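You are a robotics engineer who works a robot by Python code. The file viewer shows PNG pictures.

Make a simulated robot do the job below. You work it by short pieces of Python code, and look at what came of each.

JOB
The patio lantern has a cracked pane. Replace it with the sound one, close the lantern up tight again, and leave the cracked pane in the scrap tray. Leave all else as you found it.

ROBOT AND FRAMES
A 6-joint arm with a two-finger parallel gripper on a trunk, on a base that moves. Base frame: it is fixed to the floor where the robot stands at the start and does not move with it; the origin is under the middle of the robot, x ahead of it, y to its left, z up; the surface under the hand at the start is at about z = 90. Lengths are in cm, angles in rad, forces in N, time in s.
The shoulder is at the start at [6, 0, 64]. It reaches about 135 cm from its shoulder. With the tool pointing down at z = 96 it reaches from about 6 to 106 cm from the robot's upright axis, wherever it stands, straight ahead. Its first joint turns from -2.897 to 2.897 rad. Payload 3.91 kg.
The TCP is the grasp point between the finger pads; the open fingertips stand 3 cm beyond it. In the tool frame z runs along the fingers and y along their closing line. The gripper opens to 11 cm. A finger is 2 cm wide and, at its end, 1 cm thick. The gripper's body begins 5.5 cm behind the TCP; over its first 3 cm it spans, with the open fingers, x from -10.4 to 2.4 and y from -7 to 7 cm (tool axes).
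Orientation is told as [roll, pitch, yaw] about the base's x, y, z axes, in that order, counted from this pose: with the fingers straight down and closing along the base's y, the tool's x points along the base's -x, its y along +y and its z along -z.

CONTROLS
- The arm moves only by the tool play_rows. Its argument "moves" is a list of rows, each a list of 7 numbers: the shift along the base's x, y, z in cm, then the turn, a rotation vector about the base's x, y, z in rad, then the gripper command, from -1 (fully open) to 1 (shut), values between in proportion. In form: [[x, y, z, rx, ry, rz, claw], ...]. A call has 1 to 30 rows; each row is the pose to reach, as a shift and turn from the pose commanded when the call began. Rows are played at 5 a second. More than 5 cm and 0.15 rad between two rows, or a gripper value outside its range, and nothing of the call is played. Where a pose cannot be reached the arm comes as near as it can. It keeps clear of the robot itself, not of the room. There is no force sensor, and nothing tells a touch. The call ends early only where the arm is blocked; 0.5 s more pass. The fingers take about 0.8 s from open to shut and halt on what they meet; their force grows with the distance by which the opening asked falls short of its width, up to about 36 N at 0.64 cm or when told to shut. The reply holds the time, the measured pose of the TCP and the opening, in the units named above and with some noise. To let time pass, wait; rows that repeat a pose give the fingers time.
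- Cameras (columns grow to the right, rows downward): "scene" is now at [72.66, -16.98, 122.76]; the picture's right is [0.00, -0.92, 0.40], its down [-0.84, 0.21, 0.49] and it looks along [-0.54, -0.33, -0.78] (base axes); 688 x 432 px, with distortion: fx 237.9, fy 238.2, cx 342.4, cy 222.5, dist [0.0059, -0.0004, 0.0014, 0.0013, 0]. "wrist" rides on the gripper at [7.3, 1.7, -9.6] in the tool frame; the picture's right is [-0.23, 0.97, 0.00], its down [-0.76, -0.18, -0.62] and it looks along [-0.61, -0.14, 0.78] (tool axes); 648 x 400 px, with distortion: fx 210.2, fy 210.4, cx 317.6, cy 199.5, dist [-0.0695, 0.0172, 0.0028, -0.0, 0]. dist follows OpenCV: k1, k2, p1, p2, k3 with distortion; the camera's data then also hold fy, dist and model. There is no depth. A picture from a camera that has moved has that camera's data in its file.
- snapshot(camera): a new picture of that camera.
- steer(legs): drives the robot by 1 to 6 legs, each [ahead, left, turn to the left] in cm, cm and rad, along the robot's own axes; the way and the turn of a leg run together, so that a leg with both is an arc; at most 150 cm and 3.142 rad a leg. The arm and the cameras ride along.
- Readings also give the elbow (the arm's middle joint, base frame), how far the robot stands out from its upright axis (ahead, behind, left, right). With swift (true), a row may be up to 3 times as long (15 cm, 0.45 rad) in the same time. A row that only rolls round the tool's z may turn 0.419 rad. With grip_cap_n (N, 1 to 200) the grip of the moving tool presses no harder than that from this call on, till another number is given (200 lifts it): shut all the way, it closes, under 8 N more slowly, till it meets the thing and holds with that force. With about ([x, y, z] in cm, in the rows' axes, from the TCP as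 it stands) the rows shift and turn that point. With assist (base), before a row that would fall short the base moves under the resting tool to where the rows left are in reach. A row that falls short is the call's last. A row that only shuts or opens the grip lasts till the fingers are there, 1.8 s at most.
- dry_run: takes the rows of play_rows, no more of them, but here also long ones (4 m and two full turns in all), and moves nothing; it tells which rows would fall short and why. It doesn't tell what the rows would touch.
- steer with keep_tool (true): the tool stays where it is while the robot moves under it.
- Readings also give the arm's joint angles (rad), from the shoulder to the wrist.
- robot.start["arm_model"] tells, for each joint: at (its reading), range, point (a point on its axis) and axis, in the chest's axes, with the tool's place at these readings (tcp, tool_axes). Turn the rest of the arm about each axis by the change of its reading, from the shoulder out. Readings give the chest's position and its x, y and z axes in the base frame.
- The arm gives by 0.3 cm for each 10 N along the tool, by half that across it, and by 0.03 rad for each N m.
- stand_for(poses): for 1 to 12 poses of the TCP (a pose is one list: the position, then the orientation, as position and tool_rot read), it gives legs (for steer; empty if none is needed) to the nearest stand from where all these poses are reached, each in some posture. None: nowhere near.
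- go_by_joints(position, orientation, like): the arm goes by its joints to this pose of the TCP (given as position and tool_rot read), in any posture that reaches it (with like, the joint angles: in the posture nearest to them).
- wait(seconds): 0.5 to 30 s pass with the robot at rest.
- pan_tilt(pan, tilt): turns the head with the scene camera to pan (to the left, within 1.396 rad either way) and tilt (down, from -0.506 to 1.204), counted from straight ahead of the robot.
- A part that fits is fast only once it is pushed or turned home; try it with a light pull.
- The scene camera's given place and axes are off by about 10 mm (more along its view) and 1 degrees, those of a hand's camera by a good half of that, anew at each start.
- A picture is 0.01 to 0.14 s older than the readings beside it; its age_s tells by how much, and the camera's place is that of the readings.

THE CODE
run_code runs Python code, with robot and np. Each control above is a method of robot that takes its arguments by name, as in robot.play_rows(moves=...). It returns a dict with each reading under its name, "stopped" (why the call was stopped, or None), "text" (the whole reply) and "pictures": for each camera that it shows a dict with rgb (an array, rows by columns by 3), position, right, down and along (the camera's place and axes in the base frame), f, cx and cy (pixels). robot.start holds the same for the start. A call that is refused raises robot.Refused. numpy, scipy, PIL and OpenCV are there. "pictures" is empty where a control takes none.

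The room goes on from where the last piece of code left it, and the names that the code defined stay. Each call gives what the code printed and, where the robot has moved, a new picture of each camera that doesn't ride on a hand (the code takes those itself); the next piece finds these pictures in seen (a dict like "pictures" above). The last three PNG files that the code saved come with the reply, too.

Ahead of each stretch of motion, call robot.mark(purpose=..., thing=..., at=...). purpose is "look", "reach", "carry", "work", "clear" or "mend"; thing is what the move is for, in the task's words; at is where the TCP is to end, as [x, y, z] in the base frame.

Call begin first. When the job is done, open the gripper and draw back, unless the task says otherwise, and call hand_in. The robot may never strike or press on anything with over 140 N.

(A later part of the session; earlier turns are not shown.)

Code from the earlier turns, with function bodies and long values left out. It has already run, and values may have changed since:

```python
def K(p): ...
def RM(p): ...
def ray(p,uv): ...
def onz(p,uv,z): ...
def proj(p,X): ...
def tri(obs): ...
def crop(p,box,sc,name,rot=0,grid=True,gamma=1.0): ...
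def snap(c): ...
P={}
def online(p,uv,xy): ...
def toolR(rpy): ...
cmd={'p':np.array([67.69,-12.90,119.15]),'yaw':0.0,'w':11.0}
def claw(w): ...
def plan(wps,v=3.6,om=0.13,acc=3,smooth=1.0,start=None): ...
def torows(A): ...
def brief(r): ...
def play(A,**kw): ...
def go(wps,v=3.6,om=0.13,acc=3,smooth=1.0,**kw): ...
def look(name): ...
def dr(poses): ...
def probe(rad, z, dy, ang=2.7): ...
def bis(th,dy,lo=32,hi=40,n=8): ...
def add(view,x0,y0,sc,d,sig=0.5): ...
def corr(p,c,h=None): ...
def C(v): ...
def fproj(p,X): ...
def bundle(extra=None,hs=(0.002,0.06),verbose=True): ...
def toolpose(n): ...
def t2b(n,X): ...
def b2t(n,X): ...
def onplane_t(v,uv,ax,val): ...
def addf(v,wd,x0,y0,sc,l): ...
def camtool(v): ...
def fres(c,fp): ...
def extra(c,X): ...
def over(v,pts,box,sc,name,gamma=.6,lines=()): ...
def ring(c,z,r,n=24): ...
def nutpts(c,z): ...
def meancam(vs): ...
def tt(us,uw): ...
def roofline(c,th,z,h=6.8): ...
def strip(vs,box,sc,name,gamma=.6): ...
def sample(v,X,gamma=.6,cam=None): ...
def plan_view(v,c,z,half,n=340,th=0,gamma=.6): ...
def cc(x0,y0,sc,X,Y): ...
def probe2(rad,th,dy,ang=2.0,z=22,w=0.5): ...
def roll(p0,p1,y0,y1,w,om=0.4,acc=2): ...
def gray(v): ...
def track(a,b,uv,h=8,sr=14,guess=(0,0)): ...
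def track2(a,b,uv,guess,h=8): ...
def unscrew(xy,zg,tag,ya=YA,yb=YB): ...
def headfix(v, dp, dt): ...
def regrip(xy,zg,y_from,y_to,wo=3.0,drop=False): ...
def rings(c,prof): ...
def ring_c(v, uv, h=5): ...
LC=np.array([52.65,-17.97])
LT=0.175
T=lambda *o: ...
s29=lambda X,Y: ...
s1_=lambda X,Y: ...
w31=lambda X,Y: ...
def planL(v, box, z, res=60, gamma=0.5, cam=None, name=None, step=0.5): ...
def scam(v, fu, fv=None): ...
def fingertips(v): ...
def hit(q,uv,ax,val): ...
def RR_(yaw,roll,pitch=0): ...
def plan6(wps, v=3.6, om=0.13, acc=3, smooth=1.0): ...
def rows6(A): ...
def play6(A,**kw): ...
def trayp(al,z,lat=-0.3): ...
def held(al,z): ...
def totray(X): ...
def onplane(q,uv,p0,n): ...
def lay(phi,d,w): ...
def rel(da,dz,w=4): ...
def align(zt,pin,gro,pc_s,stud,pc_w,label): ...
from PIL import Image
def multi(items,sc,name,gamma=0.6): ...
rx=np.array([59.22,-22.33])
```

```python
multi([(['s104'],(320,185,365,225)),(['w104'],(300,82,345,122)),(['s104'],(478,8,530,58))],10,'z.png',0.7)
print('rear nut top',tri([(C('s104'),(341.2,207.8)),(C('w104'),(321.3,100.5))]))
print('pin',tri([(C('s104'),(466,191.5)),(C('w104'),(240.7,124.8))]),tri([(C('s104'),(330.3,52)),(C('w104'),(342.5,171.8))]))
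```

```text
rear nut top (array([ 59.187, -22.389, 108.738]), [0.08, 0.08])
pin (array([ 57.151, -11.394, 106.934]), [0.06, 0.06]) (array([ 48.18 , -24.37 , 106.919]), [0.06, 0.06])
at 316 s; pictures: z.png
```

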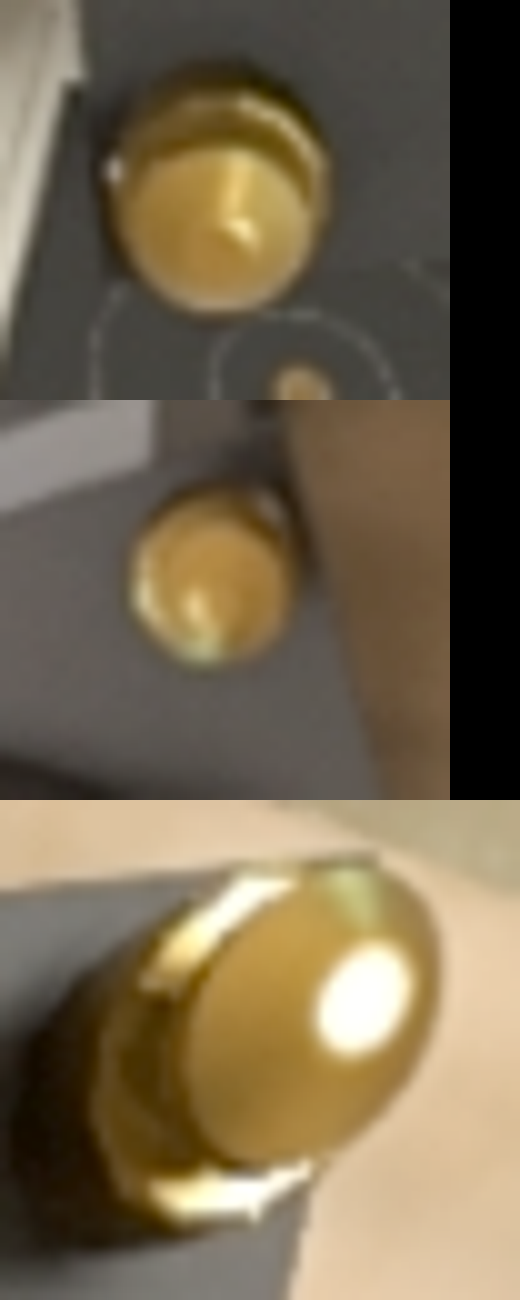

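Request:
hand_in()

```text
Handed in.
```

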